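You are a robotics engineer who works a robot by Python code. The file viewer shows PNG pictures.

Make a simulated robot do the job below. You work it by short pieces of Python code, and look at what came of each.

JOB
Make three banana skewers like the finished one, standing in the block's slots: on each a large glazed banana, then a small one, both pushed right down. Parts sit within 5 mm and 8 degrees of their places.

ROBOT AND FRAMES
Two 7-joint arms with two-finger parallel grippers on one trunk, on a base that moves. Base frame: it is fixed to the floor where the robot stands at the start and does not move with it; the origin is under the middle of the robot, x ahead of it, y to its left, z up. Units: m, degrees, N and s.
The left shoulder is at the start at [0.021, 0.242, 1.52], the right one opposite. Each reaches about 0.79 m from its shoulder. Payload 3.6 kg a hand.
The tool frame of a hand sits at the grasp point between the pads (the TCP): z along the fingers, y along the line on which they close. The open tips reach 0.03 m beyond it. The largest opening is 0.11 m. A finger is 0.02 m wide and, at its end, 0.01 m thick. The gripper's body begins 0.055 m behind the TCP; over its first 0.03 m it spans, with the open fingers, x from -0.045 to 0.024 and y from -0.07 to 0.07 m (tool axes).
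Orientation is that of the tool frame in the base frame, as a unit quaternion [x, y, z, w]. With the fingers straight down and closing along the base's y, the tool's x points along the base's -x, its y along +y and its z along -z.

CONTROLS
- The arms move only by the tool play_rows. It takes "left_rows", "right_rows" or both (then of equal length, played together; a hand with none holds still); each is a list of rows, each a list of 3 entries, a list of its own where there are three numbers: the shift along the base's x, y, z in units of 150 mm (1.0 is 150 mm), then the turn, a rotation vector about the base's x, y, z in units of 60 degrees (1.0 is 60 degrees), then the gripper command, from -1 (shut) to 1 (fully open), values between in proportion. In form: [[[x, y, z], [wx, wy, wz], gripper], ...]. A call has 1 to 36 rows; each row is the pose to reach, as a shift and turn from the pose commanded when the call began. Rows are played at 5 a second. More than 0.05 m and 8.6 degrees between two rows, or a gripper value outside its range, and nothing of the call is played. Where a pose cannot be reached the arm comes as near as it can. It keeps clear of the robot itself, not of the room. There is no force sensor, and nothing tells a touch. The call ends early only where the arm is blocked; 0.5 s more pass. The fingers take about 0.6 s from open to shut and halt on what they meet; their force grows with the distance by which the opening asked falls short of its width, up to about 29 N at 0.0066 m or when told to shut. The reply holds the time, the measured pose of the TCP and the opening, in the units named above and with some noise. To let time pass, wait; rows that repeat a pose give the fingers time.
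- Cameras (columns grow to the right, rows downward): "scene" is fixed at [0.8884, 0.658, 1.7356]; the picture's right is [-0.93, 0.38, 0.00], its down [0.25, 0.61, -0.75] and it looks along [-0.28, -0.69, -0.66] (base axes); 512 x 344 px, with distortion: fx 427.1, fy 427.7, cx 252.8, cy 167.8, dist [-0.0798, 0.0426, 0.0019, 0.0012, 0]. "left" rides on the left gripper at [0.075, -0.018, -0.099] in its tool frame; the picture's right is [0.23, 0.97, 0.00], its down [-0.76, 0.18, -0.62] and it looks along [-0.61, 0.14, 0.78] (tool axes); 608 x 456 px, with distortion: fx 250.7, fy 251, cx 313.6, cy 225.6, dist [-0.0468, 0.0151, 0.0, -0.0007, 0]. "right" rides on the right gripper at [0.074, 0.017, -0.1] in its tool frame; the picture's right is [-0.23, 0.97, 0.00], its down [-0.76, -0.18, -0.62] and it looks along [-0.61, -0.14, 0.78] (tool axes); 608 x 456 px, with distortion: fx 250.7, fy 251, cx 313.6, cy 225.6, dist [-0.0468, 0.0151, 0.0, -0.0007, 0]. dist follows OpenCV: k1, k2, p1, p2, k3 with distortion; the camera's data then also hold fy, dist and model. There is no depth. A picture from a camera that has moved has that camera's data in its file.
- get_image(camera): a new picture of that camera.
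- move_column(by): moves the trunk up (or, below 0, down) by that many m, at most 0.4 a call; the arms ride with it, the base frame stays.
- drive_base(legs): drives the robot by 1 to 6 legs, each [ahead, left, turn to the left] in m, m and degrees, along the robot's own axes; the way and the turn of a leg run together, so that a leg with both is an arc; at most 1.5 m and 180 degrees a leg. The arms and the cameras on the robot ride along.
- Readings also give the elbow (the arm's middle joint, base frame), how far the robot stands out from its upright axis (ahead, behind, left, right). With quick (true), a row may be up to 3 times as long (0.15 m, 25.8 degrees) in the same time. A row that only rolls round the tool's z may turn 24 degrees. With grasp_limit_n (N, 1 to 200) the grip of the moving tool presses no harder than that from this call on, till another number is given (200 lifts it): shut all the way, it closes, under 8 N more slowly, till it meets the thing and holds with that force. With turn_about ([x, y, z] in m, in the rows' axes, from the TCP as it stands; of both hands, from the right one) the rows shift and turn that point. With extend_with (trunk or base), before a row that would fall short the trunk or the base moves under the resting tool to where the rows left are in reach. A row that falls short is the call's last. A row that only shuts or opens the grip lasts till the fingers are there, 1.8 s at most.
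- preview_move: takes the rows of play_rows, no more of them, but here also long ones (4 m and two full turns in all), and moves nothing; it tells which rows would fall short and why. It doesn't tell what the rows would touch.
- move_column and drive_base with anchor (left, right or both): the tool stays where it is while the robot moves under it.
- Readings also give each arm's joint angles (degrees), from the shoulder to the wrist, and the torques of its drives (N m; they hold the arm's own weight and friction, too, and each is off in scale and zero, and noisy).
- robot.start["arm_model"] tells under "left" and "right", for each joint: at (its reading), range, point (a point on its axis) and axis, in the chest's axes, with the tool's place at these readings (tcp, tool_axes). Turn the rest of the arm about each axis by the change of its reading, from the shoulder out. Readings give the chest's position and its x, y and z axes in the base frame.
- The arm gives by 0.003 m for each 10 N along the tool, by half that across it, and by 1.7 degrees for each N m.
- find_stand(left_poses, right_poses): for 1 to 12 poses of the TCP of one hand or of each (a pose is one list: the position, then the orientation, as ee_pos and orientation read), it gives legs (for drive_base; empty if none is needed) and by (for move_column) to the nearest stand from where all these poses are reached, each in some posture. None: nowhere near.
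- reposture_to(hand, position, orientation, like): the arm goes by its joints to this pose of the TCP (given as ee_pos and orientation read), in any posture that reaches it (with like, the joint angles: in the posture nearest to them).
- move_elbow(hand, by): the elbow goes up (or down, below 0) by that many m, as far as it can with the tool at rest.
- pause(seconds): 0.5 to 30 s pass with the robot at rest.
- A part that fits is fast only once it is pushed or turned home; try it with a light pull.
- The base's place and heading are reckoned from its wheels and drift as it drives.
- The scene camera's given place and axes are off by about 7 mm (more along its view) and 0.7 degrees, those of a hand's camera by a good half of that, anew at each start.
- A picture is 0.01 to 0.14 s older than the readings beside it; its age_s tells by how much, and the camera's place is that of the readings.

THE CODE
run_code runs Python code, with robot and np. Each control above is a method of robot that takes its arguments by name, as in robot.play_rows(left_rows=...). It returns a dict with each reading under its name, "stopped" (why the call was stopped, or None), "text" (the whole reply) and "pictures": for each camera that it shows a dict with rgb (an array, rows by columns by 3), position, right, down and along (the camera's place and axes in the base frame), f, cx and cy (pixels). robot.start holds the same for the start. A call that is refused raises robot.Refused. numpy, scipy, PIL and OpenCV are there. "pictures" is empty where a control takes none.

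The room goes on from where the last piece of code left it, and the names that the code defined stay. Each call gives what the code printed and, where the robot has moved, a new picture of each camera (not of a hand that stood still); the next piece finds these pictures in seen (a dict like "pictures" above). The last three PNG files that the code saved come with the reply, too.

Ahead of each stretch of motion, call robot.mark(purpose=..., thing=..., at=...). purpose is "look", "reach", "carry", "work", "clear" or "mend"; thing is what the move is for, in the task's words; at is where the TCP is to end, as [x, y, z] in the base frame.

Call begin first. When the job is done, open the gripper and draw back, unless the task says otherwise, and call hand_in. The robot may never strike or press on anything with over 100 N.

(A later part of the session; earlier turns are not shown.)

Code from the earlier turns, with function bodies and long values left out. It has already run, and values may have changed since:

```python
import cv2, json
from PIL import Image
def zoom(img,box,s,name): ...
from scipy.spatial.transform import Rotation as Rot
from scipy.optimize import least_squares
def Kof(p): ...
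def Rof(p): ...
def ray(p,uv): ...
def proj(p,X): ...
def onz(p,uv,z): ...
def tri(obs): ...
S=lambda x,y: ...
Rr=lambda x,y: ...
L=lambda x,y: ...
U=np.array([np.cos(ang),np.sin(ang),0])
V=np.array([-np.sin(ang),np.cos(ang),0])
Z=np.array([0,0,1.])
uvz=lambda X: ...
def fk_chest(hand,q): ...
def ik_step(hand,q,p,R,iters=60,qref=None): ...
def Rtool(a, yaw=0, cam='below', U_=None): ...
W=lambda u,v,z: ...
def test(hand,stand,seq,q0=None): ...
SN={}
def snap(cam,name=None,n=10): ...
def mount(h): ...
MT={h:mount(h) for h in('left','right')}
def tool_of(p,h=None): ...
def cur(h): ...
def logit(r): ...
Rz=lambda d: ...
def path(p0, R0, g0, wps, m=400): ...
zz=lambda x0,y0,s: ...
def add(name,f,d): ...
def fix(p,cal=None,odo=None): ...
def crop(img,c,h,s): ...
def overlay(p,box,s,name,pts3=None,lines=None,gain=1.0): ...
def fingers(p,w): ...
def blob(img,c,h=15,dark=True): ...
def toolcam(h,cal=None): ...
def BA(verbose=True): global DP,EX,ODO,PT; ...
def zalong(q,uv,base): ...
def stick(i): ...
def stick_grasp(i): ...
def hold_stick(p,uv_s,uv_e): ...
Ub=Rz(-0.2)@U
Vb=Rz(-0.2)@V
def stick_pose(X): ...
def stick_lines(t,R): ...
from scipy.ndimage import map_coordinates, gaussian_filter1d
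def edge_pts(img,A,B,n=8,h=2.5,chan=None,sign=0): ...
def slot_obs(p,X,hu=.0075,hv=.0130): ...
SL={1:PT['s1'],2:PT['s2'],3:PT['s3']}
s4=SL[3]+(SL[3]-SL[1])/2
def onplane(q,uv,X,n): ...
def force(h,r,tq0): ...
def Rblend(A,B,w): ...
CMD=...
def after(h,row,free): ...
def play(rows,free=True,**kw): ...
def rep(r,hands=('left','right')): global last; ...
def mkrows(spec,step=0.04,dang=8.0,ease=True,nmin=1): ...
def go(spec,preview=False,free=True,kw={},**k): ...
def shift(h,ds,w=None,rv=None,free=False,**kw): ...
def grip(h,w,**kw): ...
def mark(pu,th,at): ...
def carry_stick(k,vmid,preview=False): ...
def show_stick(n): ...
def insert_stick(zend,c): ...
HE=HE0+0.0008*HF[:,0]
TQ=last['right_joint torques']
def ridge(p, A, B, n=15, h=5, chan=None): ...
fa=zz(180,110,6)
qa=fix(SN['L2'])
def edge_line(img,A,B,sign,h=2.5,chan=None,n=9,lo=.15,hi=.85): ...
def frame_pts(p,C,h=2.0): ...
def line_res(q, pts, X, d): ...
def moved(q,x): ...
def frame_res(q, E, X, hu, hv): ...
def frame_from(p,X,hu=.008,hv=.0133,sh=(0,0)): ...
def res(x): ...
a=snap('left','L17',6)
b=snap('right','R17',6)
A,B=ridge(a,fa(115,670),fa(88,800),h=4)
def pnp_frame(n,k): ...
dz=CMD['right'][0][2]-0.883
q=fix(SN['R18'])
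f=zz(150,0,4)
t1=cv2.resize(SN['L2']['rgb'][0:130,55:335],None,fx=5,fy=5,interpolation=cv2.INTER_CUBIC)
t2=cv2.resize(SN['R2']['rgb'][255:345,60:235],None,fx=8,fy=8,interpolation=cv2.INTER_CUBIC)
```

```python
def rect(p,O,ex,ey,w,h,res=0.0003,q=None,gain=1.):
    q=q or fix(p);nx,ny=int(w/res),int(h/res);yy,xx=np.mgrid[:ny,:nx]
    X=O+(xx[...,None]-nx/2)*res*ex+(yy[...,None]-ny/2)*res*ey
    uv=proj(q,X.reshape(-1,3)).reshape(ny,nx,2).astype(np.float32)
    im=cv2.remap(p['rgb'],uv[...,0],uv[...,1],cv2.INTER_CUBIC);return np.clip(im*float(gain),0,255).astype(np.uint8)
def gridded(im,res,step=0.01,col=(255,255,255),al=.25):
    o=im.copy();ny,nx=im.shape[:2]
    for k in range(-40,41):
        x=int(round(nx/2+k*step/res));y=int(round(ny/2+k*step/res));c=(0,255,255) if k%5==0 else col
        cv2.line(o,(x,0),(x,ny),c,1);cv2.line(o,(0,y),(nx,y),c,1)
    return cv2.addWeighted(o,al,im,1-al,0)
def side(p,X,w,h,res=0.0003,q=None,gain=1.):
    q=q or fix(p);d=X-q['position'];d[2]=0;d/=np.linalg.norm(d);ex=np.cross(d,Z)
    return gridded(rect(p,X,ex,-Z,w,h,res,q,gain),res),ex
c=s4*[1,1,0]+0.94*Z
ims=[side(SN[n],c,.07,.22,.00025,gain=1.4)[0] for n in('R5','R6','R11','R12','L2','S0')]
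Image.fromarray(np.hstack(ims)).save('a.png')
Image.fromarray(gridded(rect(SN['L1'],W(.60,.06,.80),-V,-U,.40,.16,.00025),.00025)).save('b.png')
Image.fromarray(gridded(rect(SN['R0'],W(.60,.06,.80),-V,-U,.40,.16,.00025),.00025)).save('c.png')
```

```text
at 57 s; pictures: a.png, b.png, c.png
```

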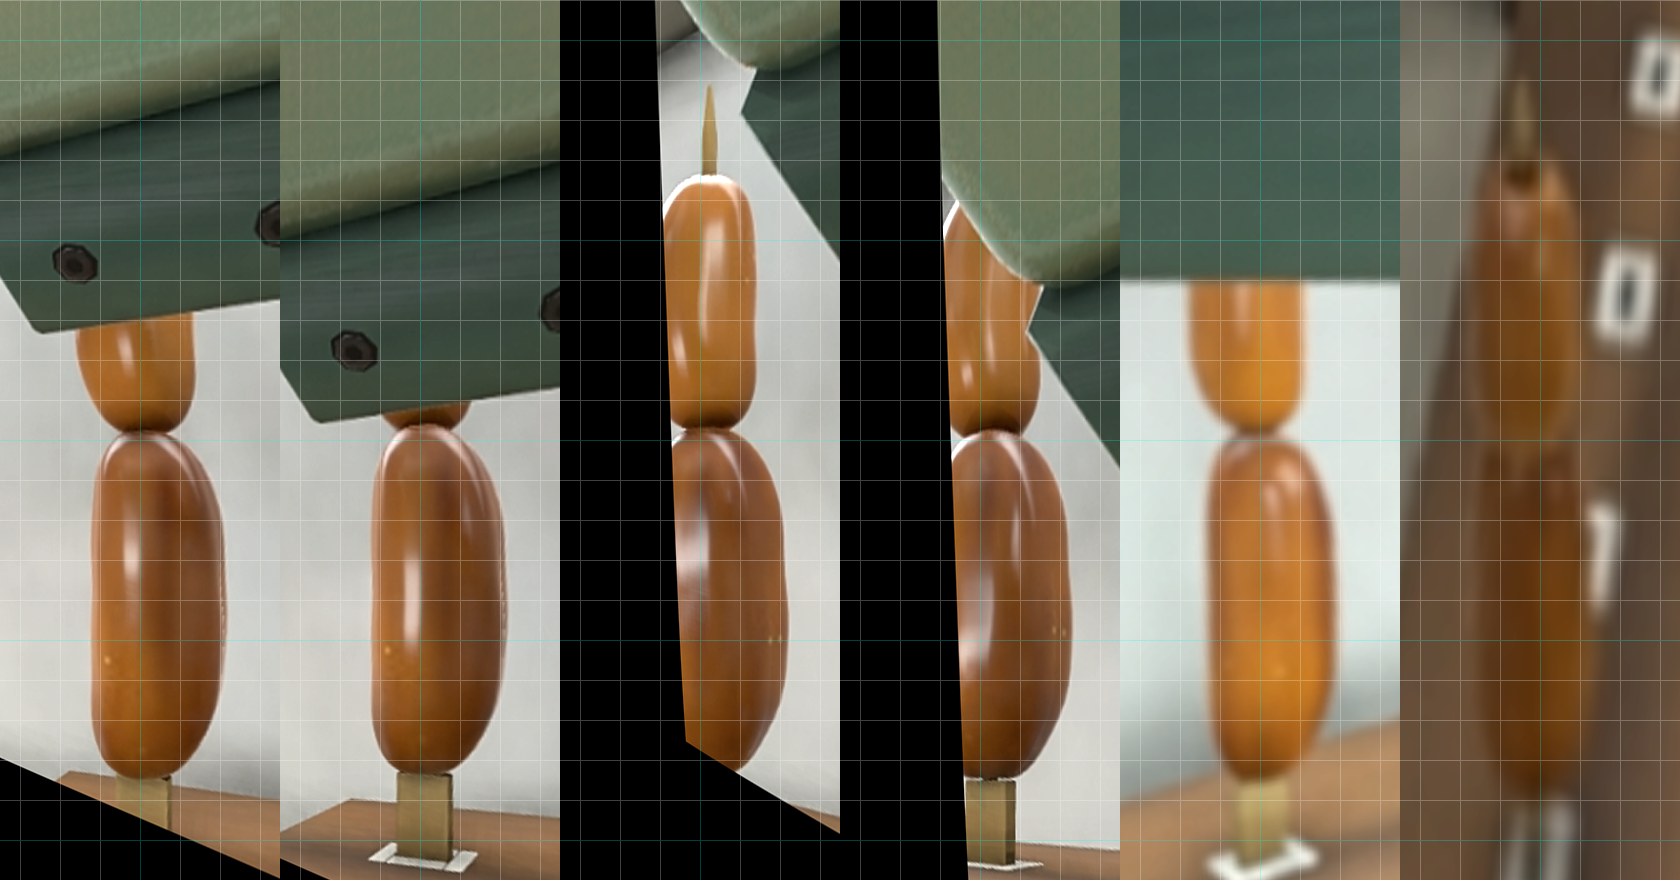

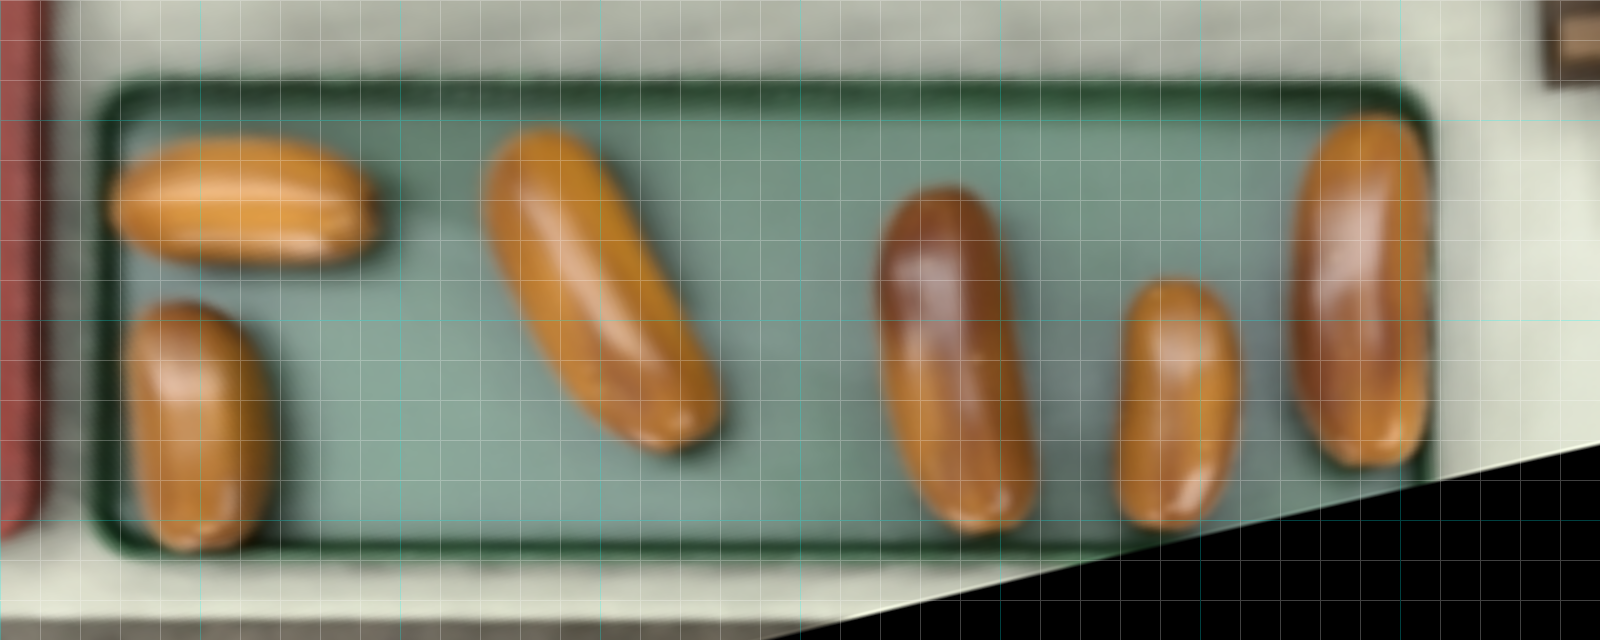

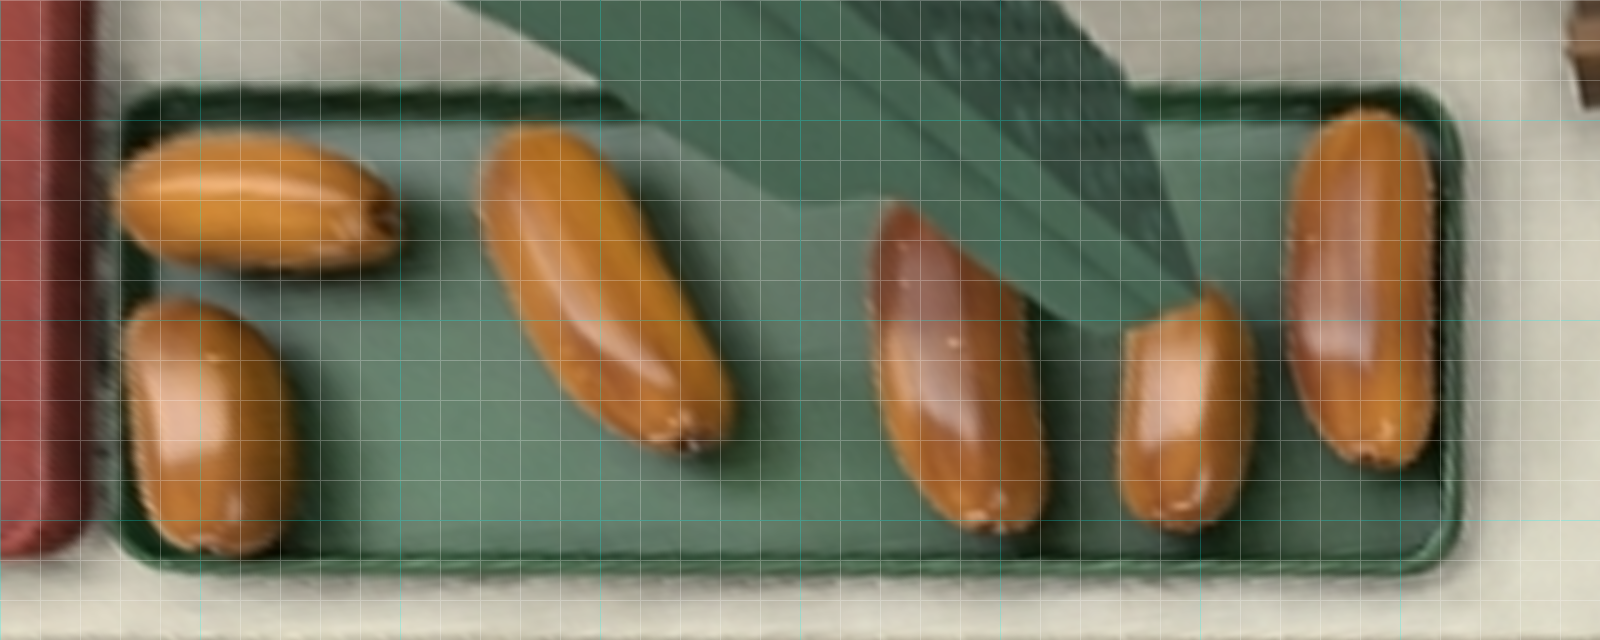

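```python
mark('clear','skewer stick',CMD['right'][0]-0.035*U+0.03*Z)
shift('right',[-0.001*Z,0.002*Z],[0,0.03],free=False)
Ro=Rtool(27,72);po=W(0.63,-0.33,1.0)-Ro@MT['right'][0];print(uvz(po))
TB=15;ZB=0.021
px=lambda x,y:W(0.60-(y-320)*.00025,0.06-(x-800)*.00025,0.80)
BN={4:(px(675,447),px(535,128),'L'),3:(px(985,533),px(942,186),'L'),1:(px(1375,465),px(1378,114),'L'),2:(px(1162,529),px(1172,278),'S'),6:(px(195,550),px(178,300),'S'),5:(px(378,222),px(112,208),'S')}
def ban_grasp(k,zc=None):
    A,B,kind=BN[k];d=(B-A)/np.linalg.norm(B-A);yaw=np.degrees(np.arctan2(d@V,d@U));lf=np.cross(Z,d)
    c=(A+B)/2+lf*(0.0043 if kind=='L' else -0.003);R=Rtool(90-TB,yaw,'top')
    if zc: c[2]=zc
    return c-R[:,2]*ZB,R
pg,Rg=ban_grasp(4);print(uvz(pg))
p0,R0=CMD['right'][:2];pl,Rl=CMD['left'][:2]
spec={'right':[(p0-0.04*U+0.025*Z,R0,0.04),(W(0.675,-0.14,0.975),Rtool(26,30),0.09),(po,Ro,0.11)],'left':[(pg+0.085*Z-0.01*U,Rg,0.06)]}
ps=go(spec,preview=True)
for (p,R),(p2,R2) in zip(ps['right'],ps['left']): print(uvz(p),uvz(p2),uvz(p2+R2@MT['left'][0]),uvz(p2-0.19*R2[:,2]))
```

```text
t 58.3 stopped None chest z 1.2605
right [ 0.7403 -0.0564  0.8858] a 25.1 yaw 0.2 w 0.0297 [27.3, 10.0, -59.6, 90.5, -14.8, -75.0, 93.5] tq [9.83, -2.59, 3.3, 5.87, -0.69, 0.0, 0.0]
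right reading-cmd mm [-0.6  0.5  0.8] deg [ 0.12 -0.03  0.22]
[ 0.6844 -0.2187  1.0211]
[0.6014 0.1105 0.8203]
17 rows every row is in reach
[ 0.7252 -0.0554  0.8937] [0.6087 0.2631 0.9573] [0.5113 0.3379 0.9837] [0.519  0.3486 1.1013]
[ 0.7038 -0.0562  0.9074] [0.6075 0.2529 0.9538] [0.519  0.3364 0.985 ] [0.5259 0.3375 1.1031]
[ 0.692  -0.0628  0.9202] [0.6064 0.2427 0.9504] [0.5275 0.3334 0.987 ] [0.5326 0.325  1.1049]
[ 0.684  -0.0755  0.9329] [0.6052 0.2325 0.9469] [0.5367 0.3288 0.9895] [0.5389 0.3112 1.1065]
[ 0.6789 -0.0921  0.9452] [0.6041 0.2223 0.9434] [0.5464 0.3225 0.9926] [0.5447 0.2963 1.108 ]
[ 0.6761 -0.1101  0.9566] [0.6029 0.212  0.9399] [0.5564 0.3144 0.996 ] [0.5498 0.2802 1.1091]
[ 0.6751 -0.1271  0.9669] [0.6018 0.2018 0.9364] [0.5664 0.3045 0.9997] [0.5541 0.2631 1.1098]
[ 0.675  -0.1407  0.9755] [0.6006 0.1916 0.933 ] [0.5763 0.2928 1.0034] [0.5575 0.2452 1.1101]
[ 0.6753 -0.1519  0.9831] [0.5995 0.1814 0.9295] [0.5858 0.2793 1.0071] [0.5599 0.2265 1.1098]
[ 0.6758 -0.1628  0.9904] [0.5983 0.1712 0.926 ] [0.5947 0.2641 1.0106] [0.5612 0.2072 1.1088]
[ 0.6765 -0.1734  0.9973] [0.5971 0.161  0.9225] [0.6029 0.2472 1.0138] [0.5615 0.1876 1.1072]
[ 0.6774 -0.1836  1.0036] [0.596  0.1508 0.919 ] [0.6101 0.2288 1.0165] [0.5606 0.1677 1.1049]
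[ 0.6786 -0.1932  1.0093] [0.5948 0.1406 0.9156] [0.6162 0.2091 1.0187] [0.5586 0.1478 1.1019]
[ 0.6802 -0.2024  1.0142] [0.5937 0.1304 0.9121] [0.6211 0.1882 1.0202] [0.5555 0.1281 1.0982]
[ 0.6821 -0.211   1.0182] [0.5925 0.1202 0.9086] [0.6247 0.1664 1.0209] [0.5513 0.1087 1.0937]
[ 0.6836 -0.2163  1.0203] [0.5918 0.1136 0.9063] [0.6262 0.1517 1.021 ] [0.548  0.0964 1.0904]
[ 0.6844 -0.2187  1.0211] [0.5914 0.1105 0.9053] [0.6267 0.1449 1.0209] [0.5464 0.0907 1.0888]
at 58 s; pictures: scene, right
```

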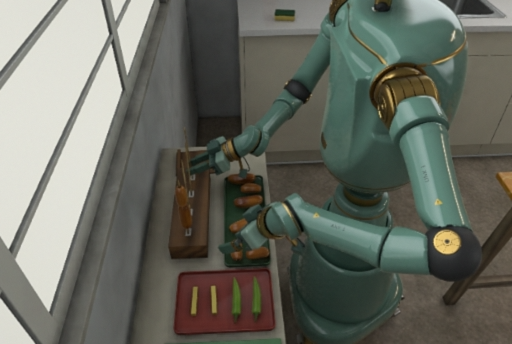

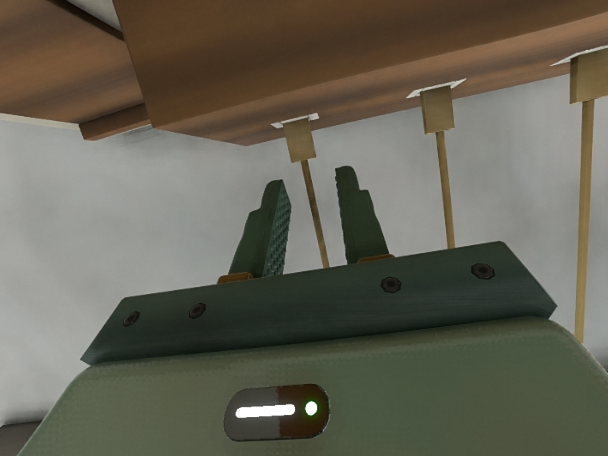

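```python
mark('reach','large banana',pg)
go(spec)
a=snap('left','L20',8);b=snap('right','R20',8)
Image.fromarray(gridded(rect(a,W(.60,.06,.80),-V,-U,.40,.16,.00025),.00025)).save('a.png')
overlay(b,(200,40,420,260),5,'b.png',pts3=[SL[k]*[1,1,0]+1.031*Z for k in SL]+list(SL.values()));
```

```text
t 62.3 stopped None chest z 1.2591
right [ 0.6836 -0.2193  1.0224] a 27.0 yaw 71.7 w 0.1085 [114.8, 56.5, -146.7, 108.5, 19.2, 28.2, 40.7] tq [11.11, -1.65, 6.35, -0.18, 0.32, 0.49, -0.04]
left [0.5907 0.1118 0.9049] a 75.0 yaw 23.4 w 0.0603 [44.9, 33.7, -69.8, 122.2, 80.9, -129.4, -36.4] tq [8.84, 0.98, 5.65, 2.91, -0.27, -0.14, 0.05]
right reading-cmd mm [-0.8 -0.6  1.3] deg [-0.06 -0.1  -0.29]
left reading-cmd mm [-0.7  1.3 -0.4] deg [-0.06 -0.08  0.09]
at 62 s; pictures: scene, right, left, a.png, b.png
```

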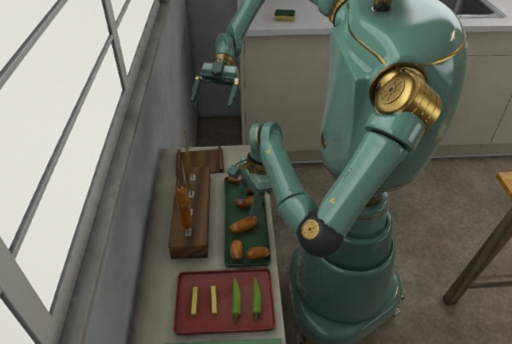

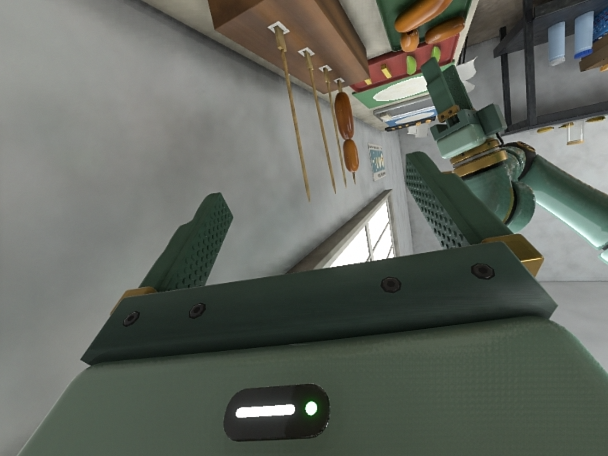

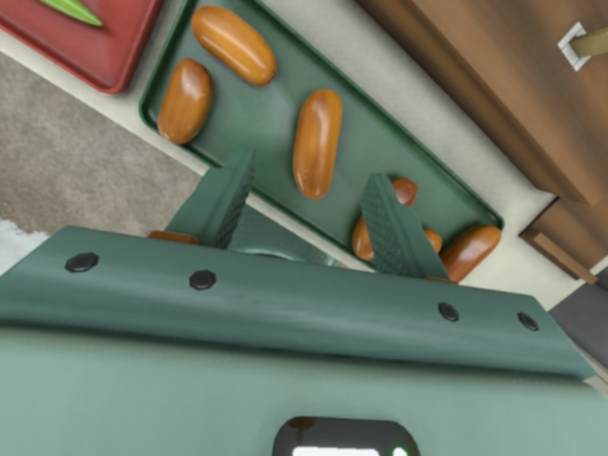

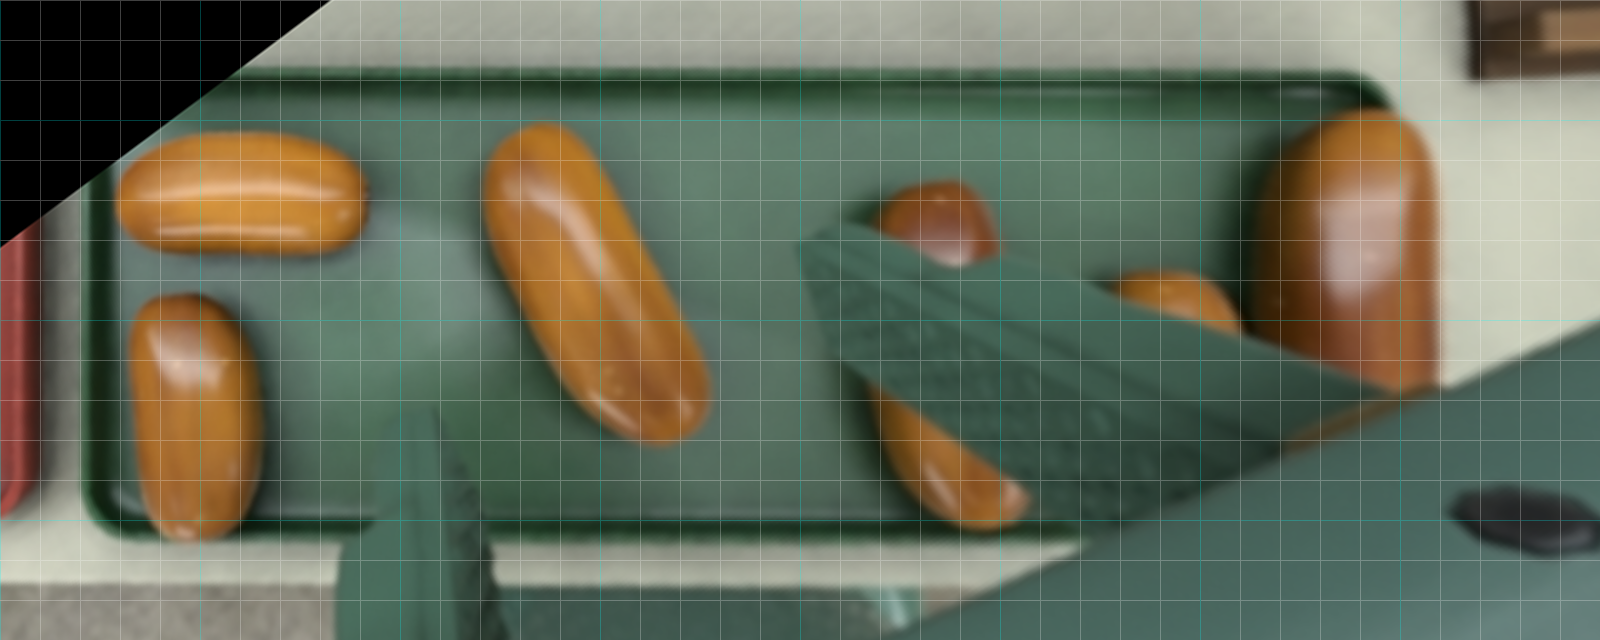

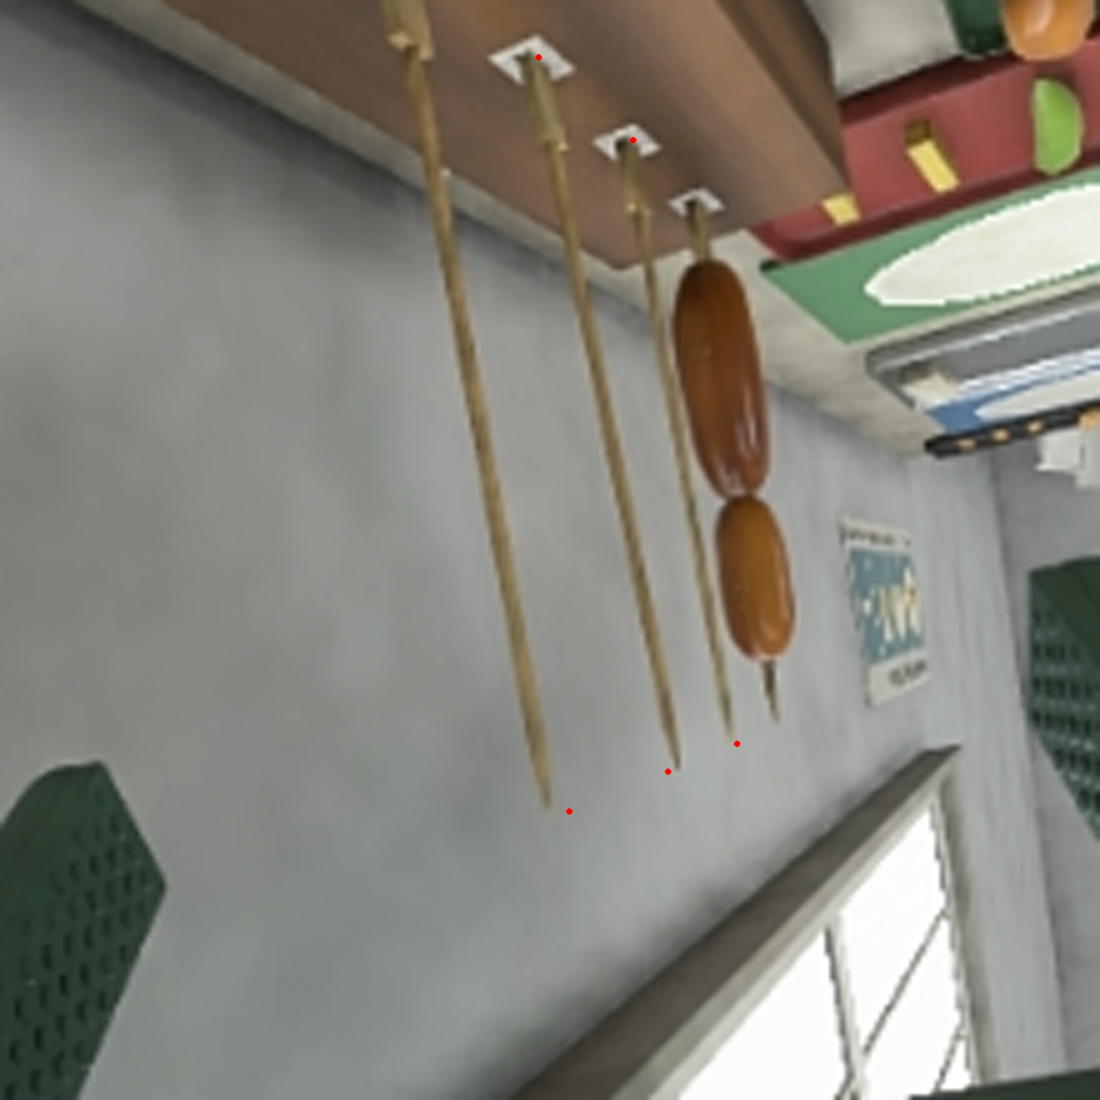

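```python
def bsurf(sh,s,ph):
    h,r0,e0,n,m,k,ry=sh
    t=np.sign(np.cos(s))*np.abs(np.cos(s))**(2/n);rho=r0*np.abs(np.sin(s))**(2/m)
    return np.stack([e0*(1-np.abs(t)**k)+rho*np.cos(ph),ry*rho*np.sin(ph),h*t],-1)
_t=np.r_[-1+np.array([1e-5,3e-4,.002,.006,.012,.022,.035,.055,.08,.11,.15]),np.linspace(-.8,0,13)];_t=np.r_[_t,-_t[-2::-1]]
def bsil(sh,c,R,q):
    s=np.arccos(np.sign(_t)*np.abs(_t)**(sh[3]/2));S,PH=np.meshgrid(s,np.linspace(0,2*np.pi,73),indexing='ij')
    def nrm(S,PH):
        X=bsurf(sh,S,PH);N=np.cross(np.gradient(X,axis=0),np.gradient(X,axis=1));return X,-N/np.linalg.norm(N,axis=-1,keepdims=True)
    X,N=nrm(S,PH);C=R.T@(q['position']-c);F=((X-C)*N).sum(-1);out=[]
    for i,j in zip(*np.nonzero(F[:,:-1]*F[:,1:]<0)):
        w=F[i,j]/(F[i,j]-F[i,j+1]);out.append((S[i,j],PH[i,j]+w*(PH[i,j+1]-PH[i,j]),*(N[i,j]*(1-w)+N[i,j+1]*w)))
    for i,j in zip(*np.nonzero(F[:-1,:-1:3]*F[1:,:-1:3]<0)):
        j*=3
        if abs(_t[i])>.95: w=F[i,j]/(F[i,j]-F[i+1,j]);out.append((S[i,j]+w*(S[i+1,j]-S[i,j]),PH[i,j],*(N[i,j]*(1-w)+N[i+1,j]*w)))
    o=np.array(out);X=bsurf(sh,o[:,0],o[:,1]);Xw=c+X@R.T;uv=proj(q,Xw);nv=proj(q,Xw+1e-4*o[:,2:]@R.T)-uv;nv/=np.linalg.norm(nv,axis=1,keepdims=True)
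    return o[:,0],o[:,1],X,uv,nv
def bedges(p,uv,nv,h):
    im=p['rgb'].astype(float);s=np.arange(-h-2,h+2.01,.1);P=uv[:,None]+s[None,:,None]*nv[:,None]
    v=np.stack([map_coordinates(im[...,k],[P[...,1],P[...,0]],order=1,mode='nearest') for k in range(3)],-1)
    v=gaussian_filter1d(v,5,axis=1,mode='nearest');dv=np.gradient(v,axis=1)*10
    org=v[...,0]-v[...,1];mag=np.linalg.norm(dv,axis=-1)
    ins=np.roll(org,20,1);outs=np.roll(org,-20,1)
    sc=mag*(ins-outs>8)*(outs<0.55*ins+3)*(ins>12);sc[:,:20]=0;sc[:,-20:]=0
    j=sc.argmax(1);i=np.arange(len(j));ok=(sc[i,j]>5)&(j>21)&(j<len(s)-22)
    ok&=(uv[:,0]>3)&(uv[:,0]<im.shape[1]-4)&(uv[:,1]>3)&(uv[:,1]<im.shape[0]-4)
    return P[i,j],ok,v[i,np.minimum(j+20,len(s)-1)]
def bfit(views,sh,c,R,prior=(.005,.005,.005,.1,.1,.2),shape=False,hs=(6,4,2.5,2,2),nogreen=False,verbose=True):
    # views: (picture, camera, mask(X_body,uv) or None); prior in body axes
    sh=np.array(sh,float);x=np.zeros(13);shs=np.array([.003,.002,.002,1,.5,.5,.05])*(shape if shape else 1e-4)
    def un(x): return sh+x[6:],c+R@x[:3],R@Rot.from_rotvec(x[3:6]).as_matrix()
    for h in hs:
        D=[]
        for p,q,mk in views:
            s,ph,X,uv,nv=bsil(*un(x),q);e,ok,oc=bedges(p,uv,nv,h)
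            if mk: ok&=mk(X,uv)
            if nogreen: ok&=~((oc[:,1]>oc[:,0]*1.15)&(oc[:,1]>oc[:,0]+6))
            D.append((q,s[ok],ph[ok],e[ok],nv[ok]))
        def res(x):
            sh_,c_,R_=un(x)
            return np.concatenate([((np.atleast_2d(proj(q,c_+bsurf(sh_,s,ph)@R_.T))-e)*nv).sum(1)/.7 for q,s,ph,e,nv in D if len(s)]+[x[:6]/prior,x[6:]/shs])
        so=least_squares(res,x,x_scale=np.r_[.001,.001,.001,.02,.02,.05,shs],loss='cauchy',max_nfev=25);x=so.x
    if verbose: print('pts',[len(d[1]) for d in D],'rms px %.2f'%(.7*np.std(so.fun[:-13])),'moved',np.round(1000*x[:3],1),np.round(np.degrees(x[3:6]),1))
    return (*un(x),D)
def bshow(views,sh,c,R,D,name,size=520,extra=[]):
    ims=[]
    for (p,q,mk),d in zip(views,D):
        uv=bsil(sh,c,R,q)[3];al=np.vstack([uv]+[np.atleast_2d(proj(q,e)) for e in extra]);cc=(al.max(0)+al.min(0))/2;hh=int(np.ptp(al,axis=0).max()*.6)+3;s=size/(2*hh)
        pad=cv2.copyMakeBorder(p['rgb'],200,200,200,200,cv2.BORDER_CONSTANT);x0,y0=int(cc[0])-hh,int(cc[1])-hh
        im=cv2.resize(pad[y0+200:y0+200+2*hh,x0+200:x0+200+2*hh],(size,size),interpolation=cv2.INTER_CUBIC);f=lambda a:np.int32(((a-[x0,y0]+.5)*s-.5)*16)
        for a in uv: cv2.circle(im,tuple(f(a)),16,(0,255,255),-1,cv2.LINE_AA,4)
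        for a in d[3]: cv2.circle(im,tuple(f(a)),14,(255,0,255),-1,cv2.LINE_AA,4)
        cv2.polylines(im,[f(proj(q,[c+R[:,2]*t for t in np.linspace(-1.25,1.25,7)*sh[0]]))],False,(0,0,255),1,cv2.LINE_AA,4)
        for e in extra: cv2.circle(im,tuple(f(proj(q,e))),30,(255,0,0),-1,cv2.LINE_AA,4)
        ims.append(im)
    if len(ims)>3:
        ims+=[np.zeros_like(ims[0])]*(-len(ims)%3);Image.fromarray(np.vstack([np.hstack(ims[i:i+3]) for i in range(0,len(ims),3)])).save(name)
    else: Image.fromarray(np.hstack(ims)).save(name)
def blying(k):
    A,B,kind=BN[k];d=(B-A)/np.linalg.norm(B-A);b=np.cross(Z,d)*(1 if kind=='L' else -1)
    return (A+B)/2,np.array([b,np.cross(-d,b),-d]).T
SH={'L':[.043,.0165,.0045,4,2.2,2,1],'S':[.0315,.0147,.0032,4,2.2,2,1]}
vw=[(SN[n],fix(SN[n]),None) for n in('L20','L2','L1','R0','L0','S0')]
sh,c,R,D=bfit(vw,SH['L'],*blying(4),shape=1,hs=(3,2,2,2));print(sh,uvz(c),[uvz(a) for a in R.T]);bshow(vw,sh,c,R,D,'a.png');B4=(sh,c,R)
vw=[(SN[n],fix(SN[n]),None) for n in('L20','L1','R2','R0','L0','S0')]
sh,c,R,D=bfit(vw,SH['S'],*blying(5),shape=1,hs=(3,2,2,2));print(sh,uvz(c),[uvz(a) for a in R.T]);bshow(vw,sh,c,R,D,'b.png');B5=(sh,c,R)
vw=[(SN[n],fix(SN[n]),None) for n in('R6','L2','R20')]
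sh,c,R,D=bfit(vw,SH['L'],s4*[1,1,0]+.899*Z,np.array([-Vb,Ub,Z]).T,shape=1,hs=(4,2,2,2));print(sh,uvz(c),[uvz(a) for a in R.T]);bshow(vw,sh,c,R,D,'c.png')
```

```text
pts [54, 98, 98, 70, 63, 78] rms px 0.58 moved [-1.3  0.6 -0.1] [-0.4 -5.1 -1.6]
[0.0439 0.0168 0.0048 3.7876 2.1986 2.3176 0.9594] [0.6087 0.1076 0.7994] [array([-0.4815,  0.876 ,  0.0267]), array([-0.005 ,  0.0277, -0.9996]), array([-0.8764, -0.4814, -0.0089])]
pts [91, 79, 54, 60, 100, 59] rms px 0.74 moved [ 2.4  0.7 -0.7] [-2.1  2.5 -0.3]
[0.0317 0.0151 0.0032 3.196  2.1924 1.596  0.6366] [0.6287 0.1994 0.8007] [array([ 0.9999, -0.0092, -0.0055]), array([0.0058, 0.0364, 0.9993]), array([-0.009 , -0.9993,  0.0365])]
pts [76, 80, 82] rms px 0.64 moved [0.8 1.6 0.2] [-2.1  0.7  2.4]
[0.0424 0.0169 0.0036 2.8848 2.7876 2.1753 0.9086] [0.7598 0.159  0.8992] [array([ 0.0374, -0.9992, -0.0129]), array([ 0.9986,  0.0378, -0.0359]), array([ 0.0363, -0.0115,  0.9993])]
at 62 s; pictures: a.png, b.png, c.png
```

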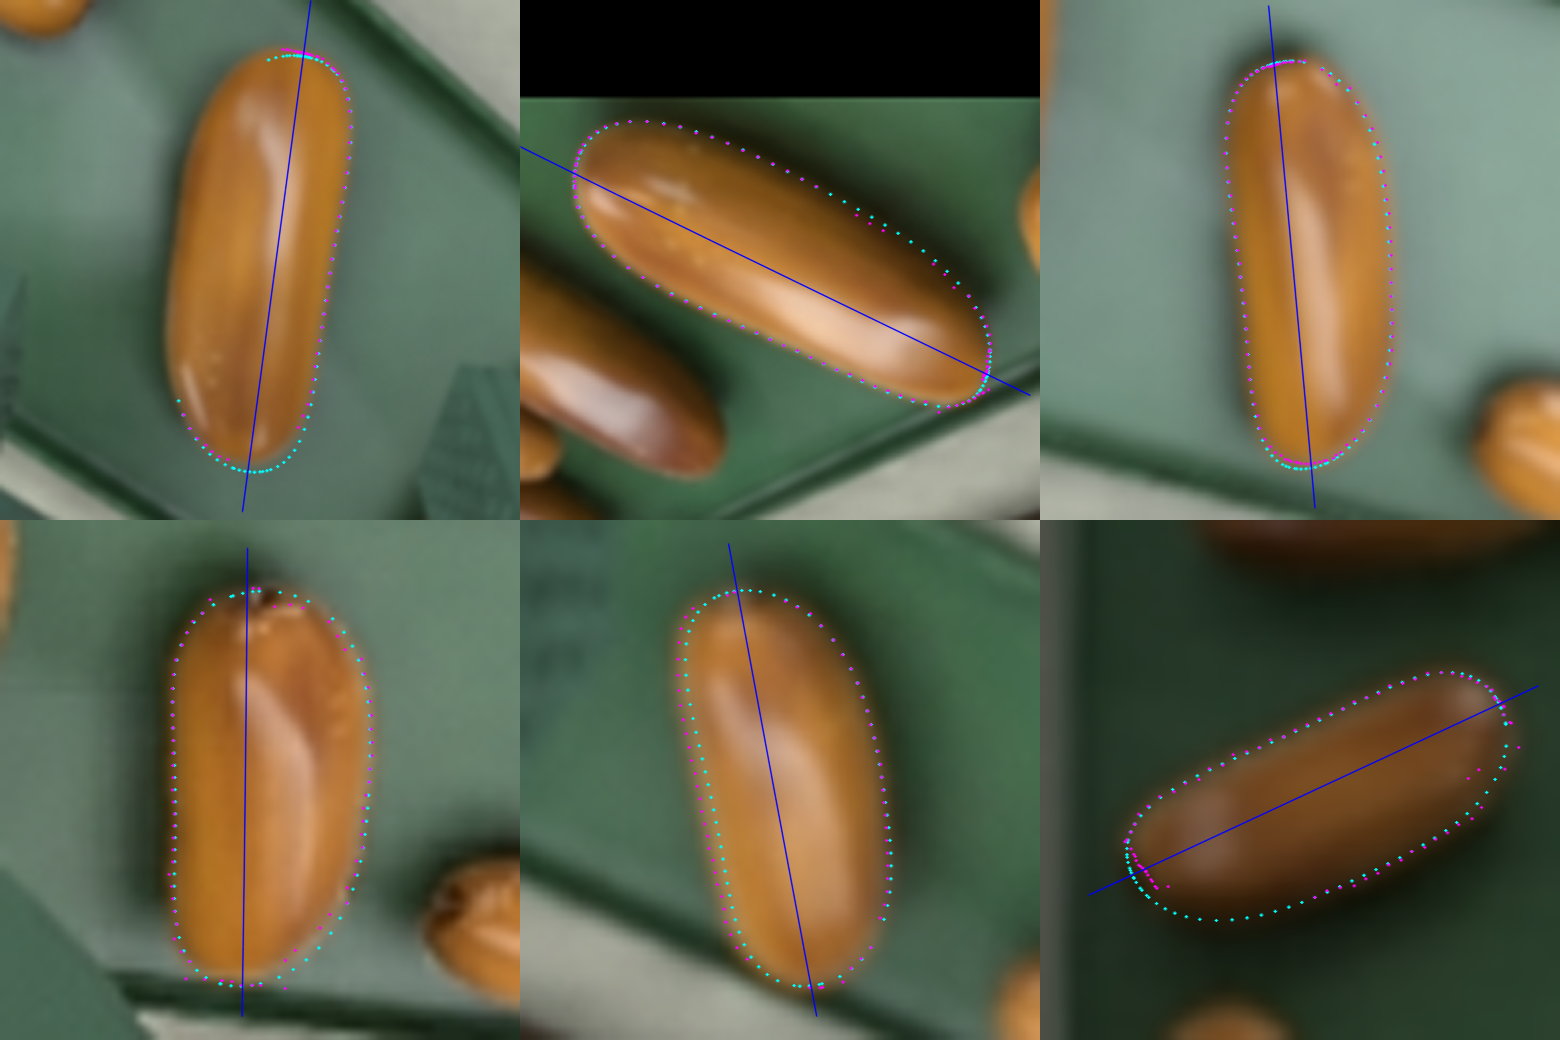

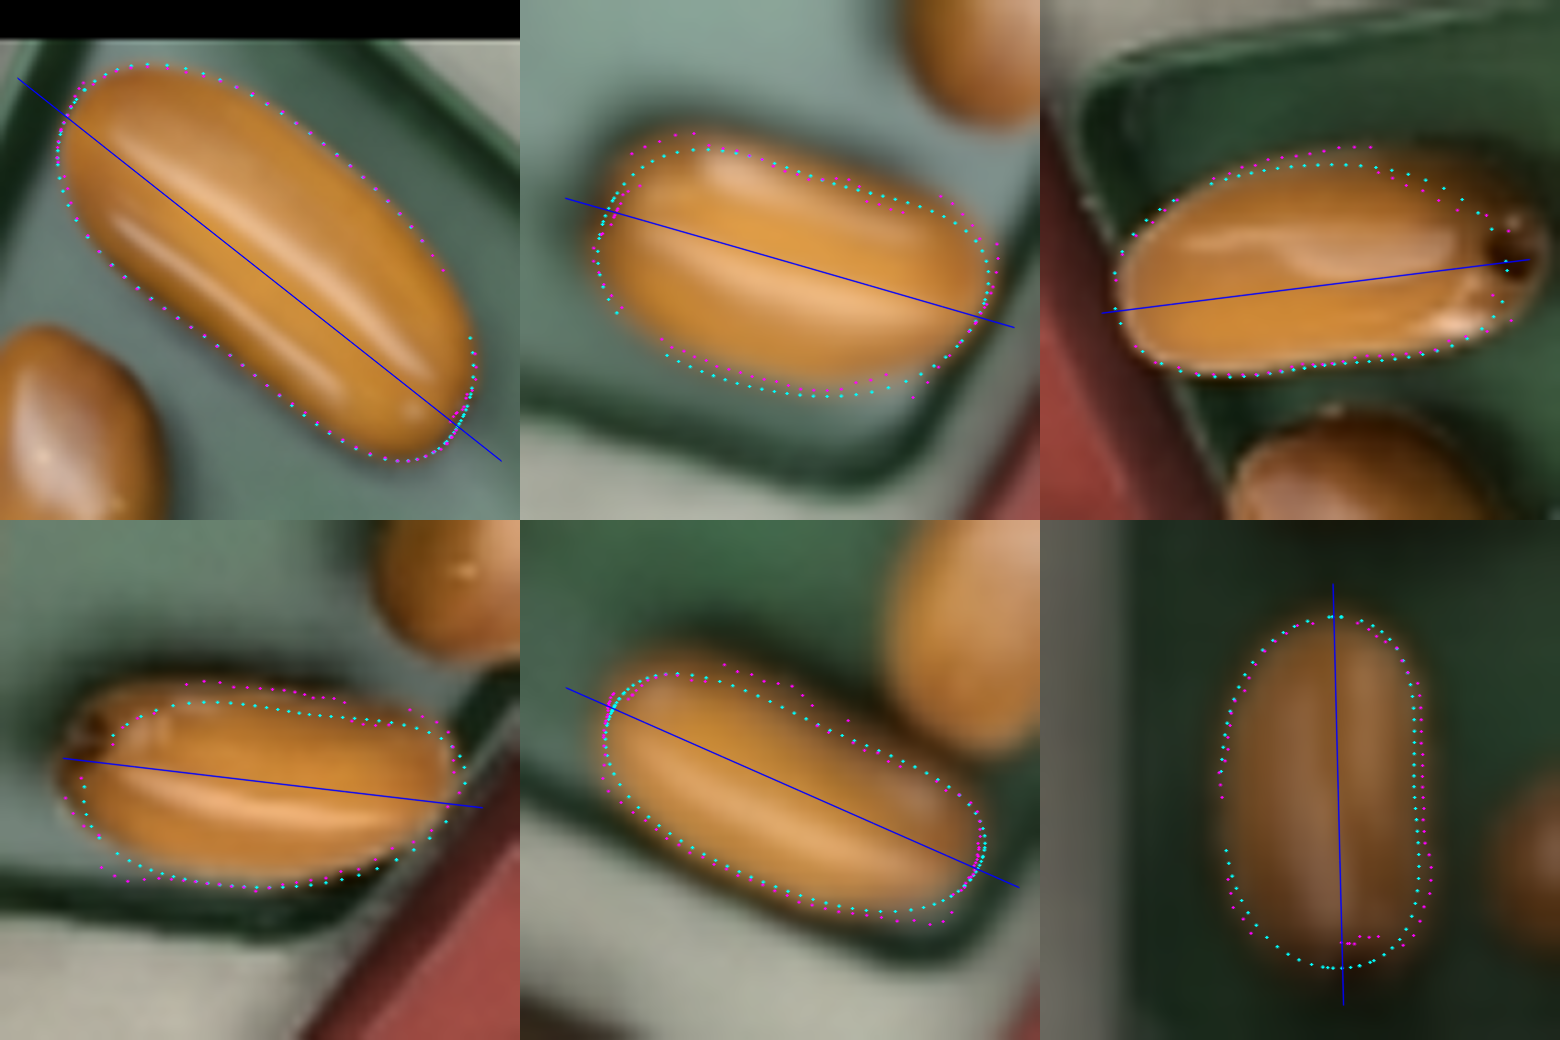

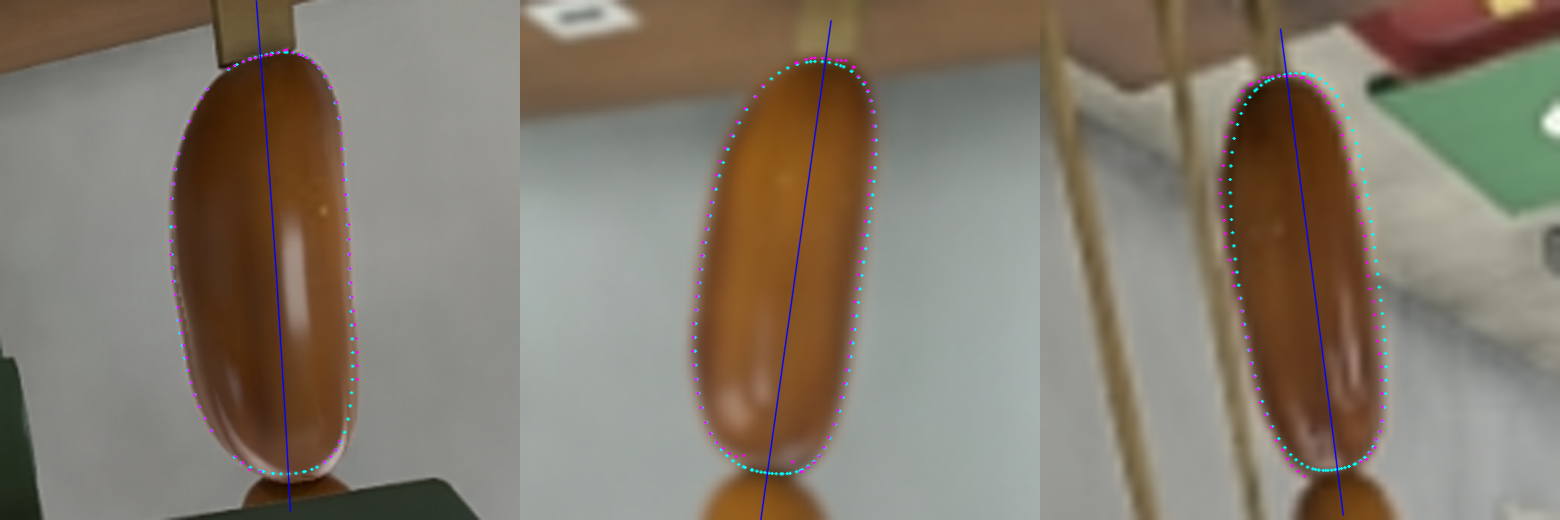

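```python
def bsil(sh,c,R,q):
    s=np.arccos(np.sign(_t)*np.abs(_t)**(sh[3]/2));S,PH=np.meshgrid(s,np.linspace(0,2*np.pi,73)+.01,indexing='ij')
    X=bsurf(sh,S,PH);N=np.cross(bsurf(sh,S+1e-3,PH)-bsurf(sh,S-1e-3,PH),bsurf(sh,S,PH+1e-3)-bsurf(sh,S,PH-1e-3));N/=np.linalg.norm(N,axis=-1,keepdims=True)
    C=R.T@(q['position']-c);F=((X-C)*N).sum(-1);out=[]
    for i,j in zip(*np.nonzero(F[:,:-1]*F[:,1:]<0)):
        w=F[i,j]/(F[i,j]-F[i,j+1]);out.append((S[i,j],PH[i,j]+w*(PH[i,j+1]-PH[i,j]),*(N[i,j]*(1-w)+N[i,j+1]*w)))
    for i,j in zip(*np.nonzero(F[:-1,:-1:4]*F[1:,:-1:4]<0)):
        j*=4
        if abs(_t[i])>.95: w=F[i,j]/(F[i,j]-F[i+1,j]);out.append((S[i,j]+w*(S[i+1,j]-S[i,j]),PH[i,j],*(N[i,j]*(1-w)+N[i+1,j]*w)))
    o=np.array(out);X=bsurf(sh,o[:,0],o[:,1]);Xw=c+X@R.T;uv=proj(q,Xw);nv=proj(q,Xw+1e-4*o[:,2:]@R.T)-uv;nv/=np.linalg.norm(nv,axis=1,keepdims=True)
    if np.mean(((uv-uv.mean(0))*nv).sum(1))<0: nv=-nv
    return o[:,0],o[:,1],X,uv,nv
SH={'L':[.043,.0168,.0038,3.1,2.7,2.2,.94],'S':[.0315,.0148,.0028,3.1,2.7,2.2,.94]}
def pick_pose(c,yaw,kind,zb=ZB):
    R=Rtool(90-TB,yaw,'top');lf=-R[:,1];return c+lf*(0.0038 if kind=='L' else -0.0028)-R[:,2]*zb,R
pg,Rg=pick_pose(W(0.6085,0.1083,0.7995),28,'L');print(uvz(pg))
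mark('reach','large banana',pg)
go({'left':[(pg+0.04*Z-0.002*U,Rg,0.056),(pg,Rg,0.052)]},step=0.025)
a=snap('left','L21',6)
t,R=CMD['left'][:2]
Image.fromarray(gridded(rect(a,t+R[:,2]*ZB,R[:,1],-np.cross(Z,R[:,1]),.14,.14,.00015),.00015)).save('a.png')
```

```text
[0.6019 0.1091 0.8198]
t 64.0 stopped None chest z 1.2601
left [0.6029 0.107  0.8193] a 75.0 yaw 28.5 w 0.0521 [38.8, 30.1, -72.5, 107.2, 62.2, -111.6, -46.9] tq [9.61, -0.13, 5.45, 3.74, -0.08, -0.28, 0.12]
left reading-cmd mm [ 1.  -2.1 -0.5] deg [ 0.13  0.11 -0.11]
at 64 s; pictures: scene, left, a.png
```

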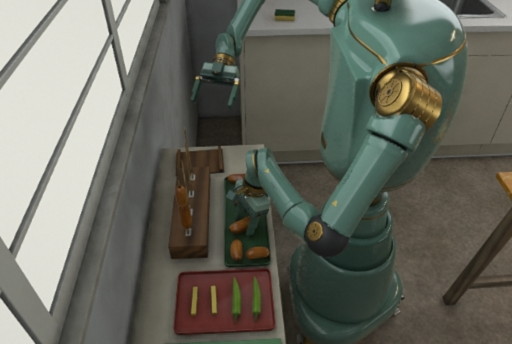

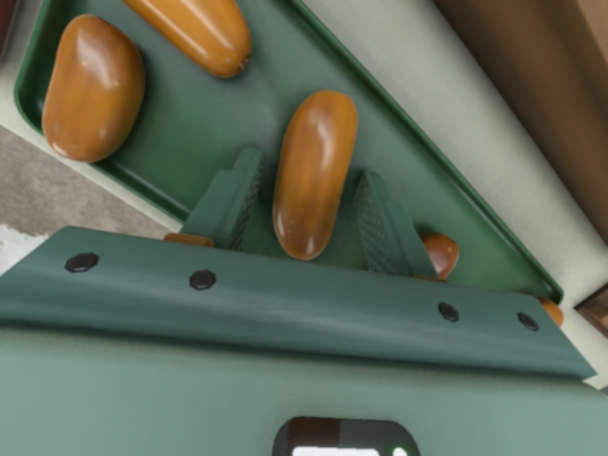

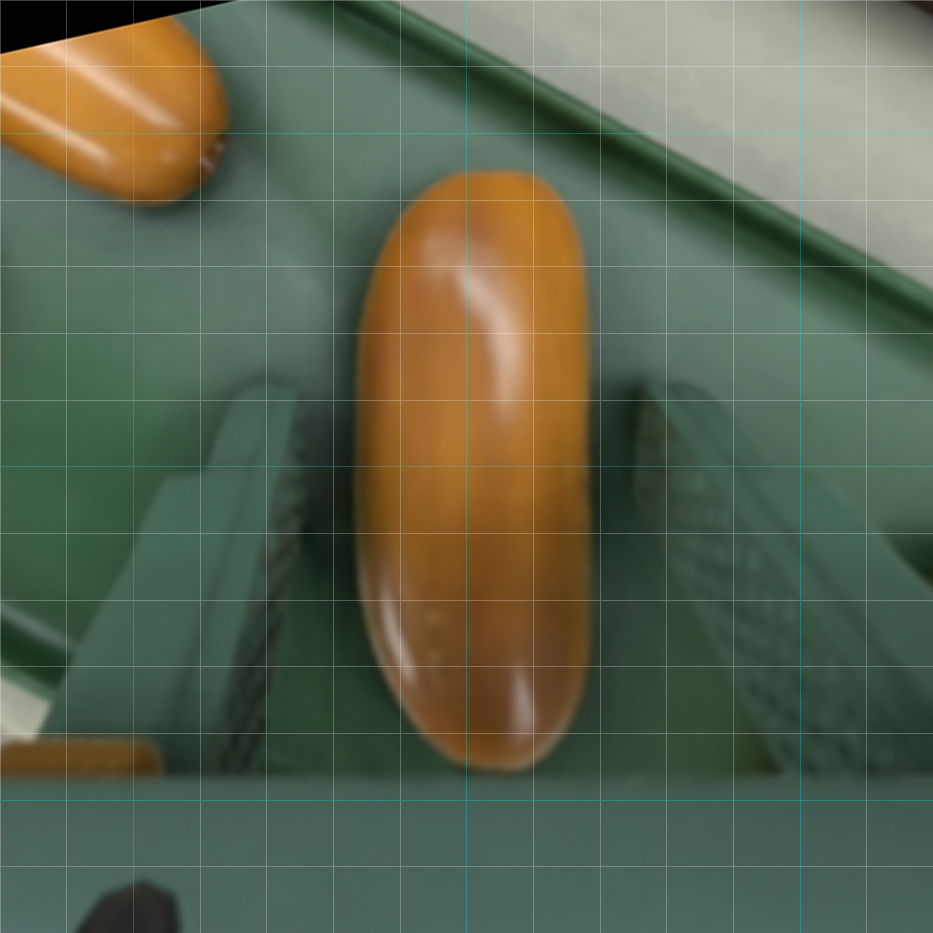

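```python
grip('left',0,grasp_limit_n=20)
a=snap('left','L22',6)
def inhand_view(p,name,h=.11):
    # view in the tool frame, on the plane through the bore
    q=toolcam('left');Rt=Rtool(90-TB,0,'top');ax=Rt.T@U
    im=gridded(rect(p,np.array([0,0,ZB]),np.array([0,1.,0]),-ax,.08,h,.000125,q=q),.000125,step=.005)
    if name: Image.fromarray(im).save(name)
    return im
Image.fromarray(np.hstack([inhand_view(SN['L21'],None),inhand_view(a,None)])).save('a.png')
```

```text
t 64.9 stopped None chest z 1.2601
left [0.6029 0.1067 0.8196] a 75.1 yaw 28.8 w 0.0308 [38.8, 30.0, -72.5, 107.2, 62.4, -111.8, -46.8] tq [9.19, 0.27, 5.25, 3.45, -0.21, -0.09, 0.03]
left reading-cmd mm [ 0.7 -1.9 -0.1] deg [ 0.14  0.16 -0.08]
at 65 s; pictures: scene, left, a.png
```

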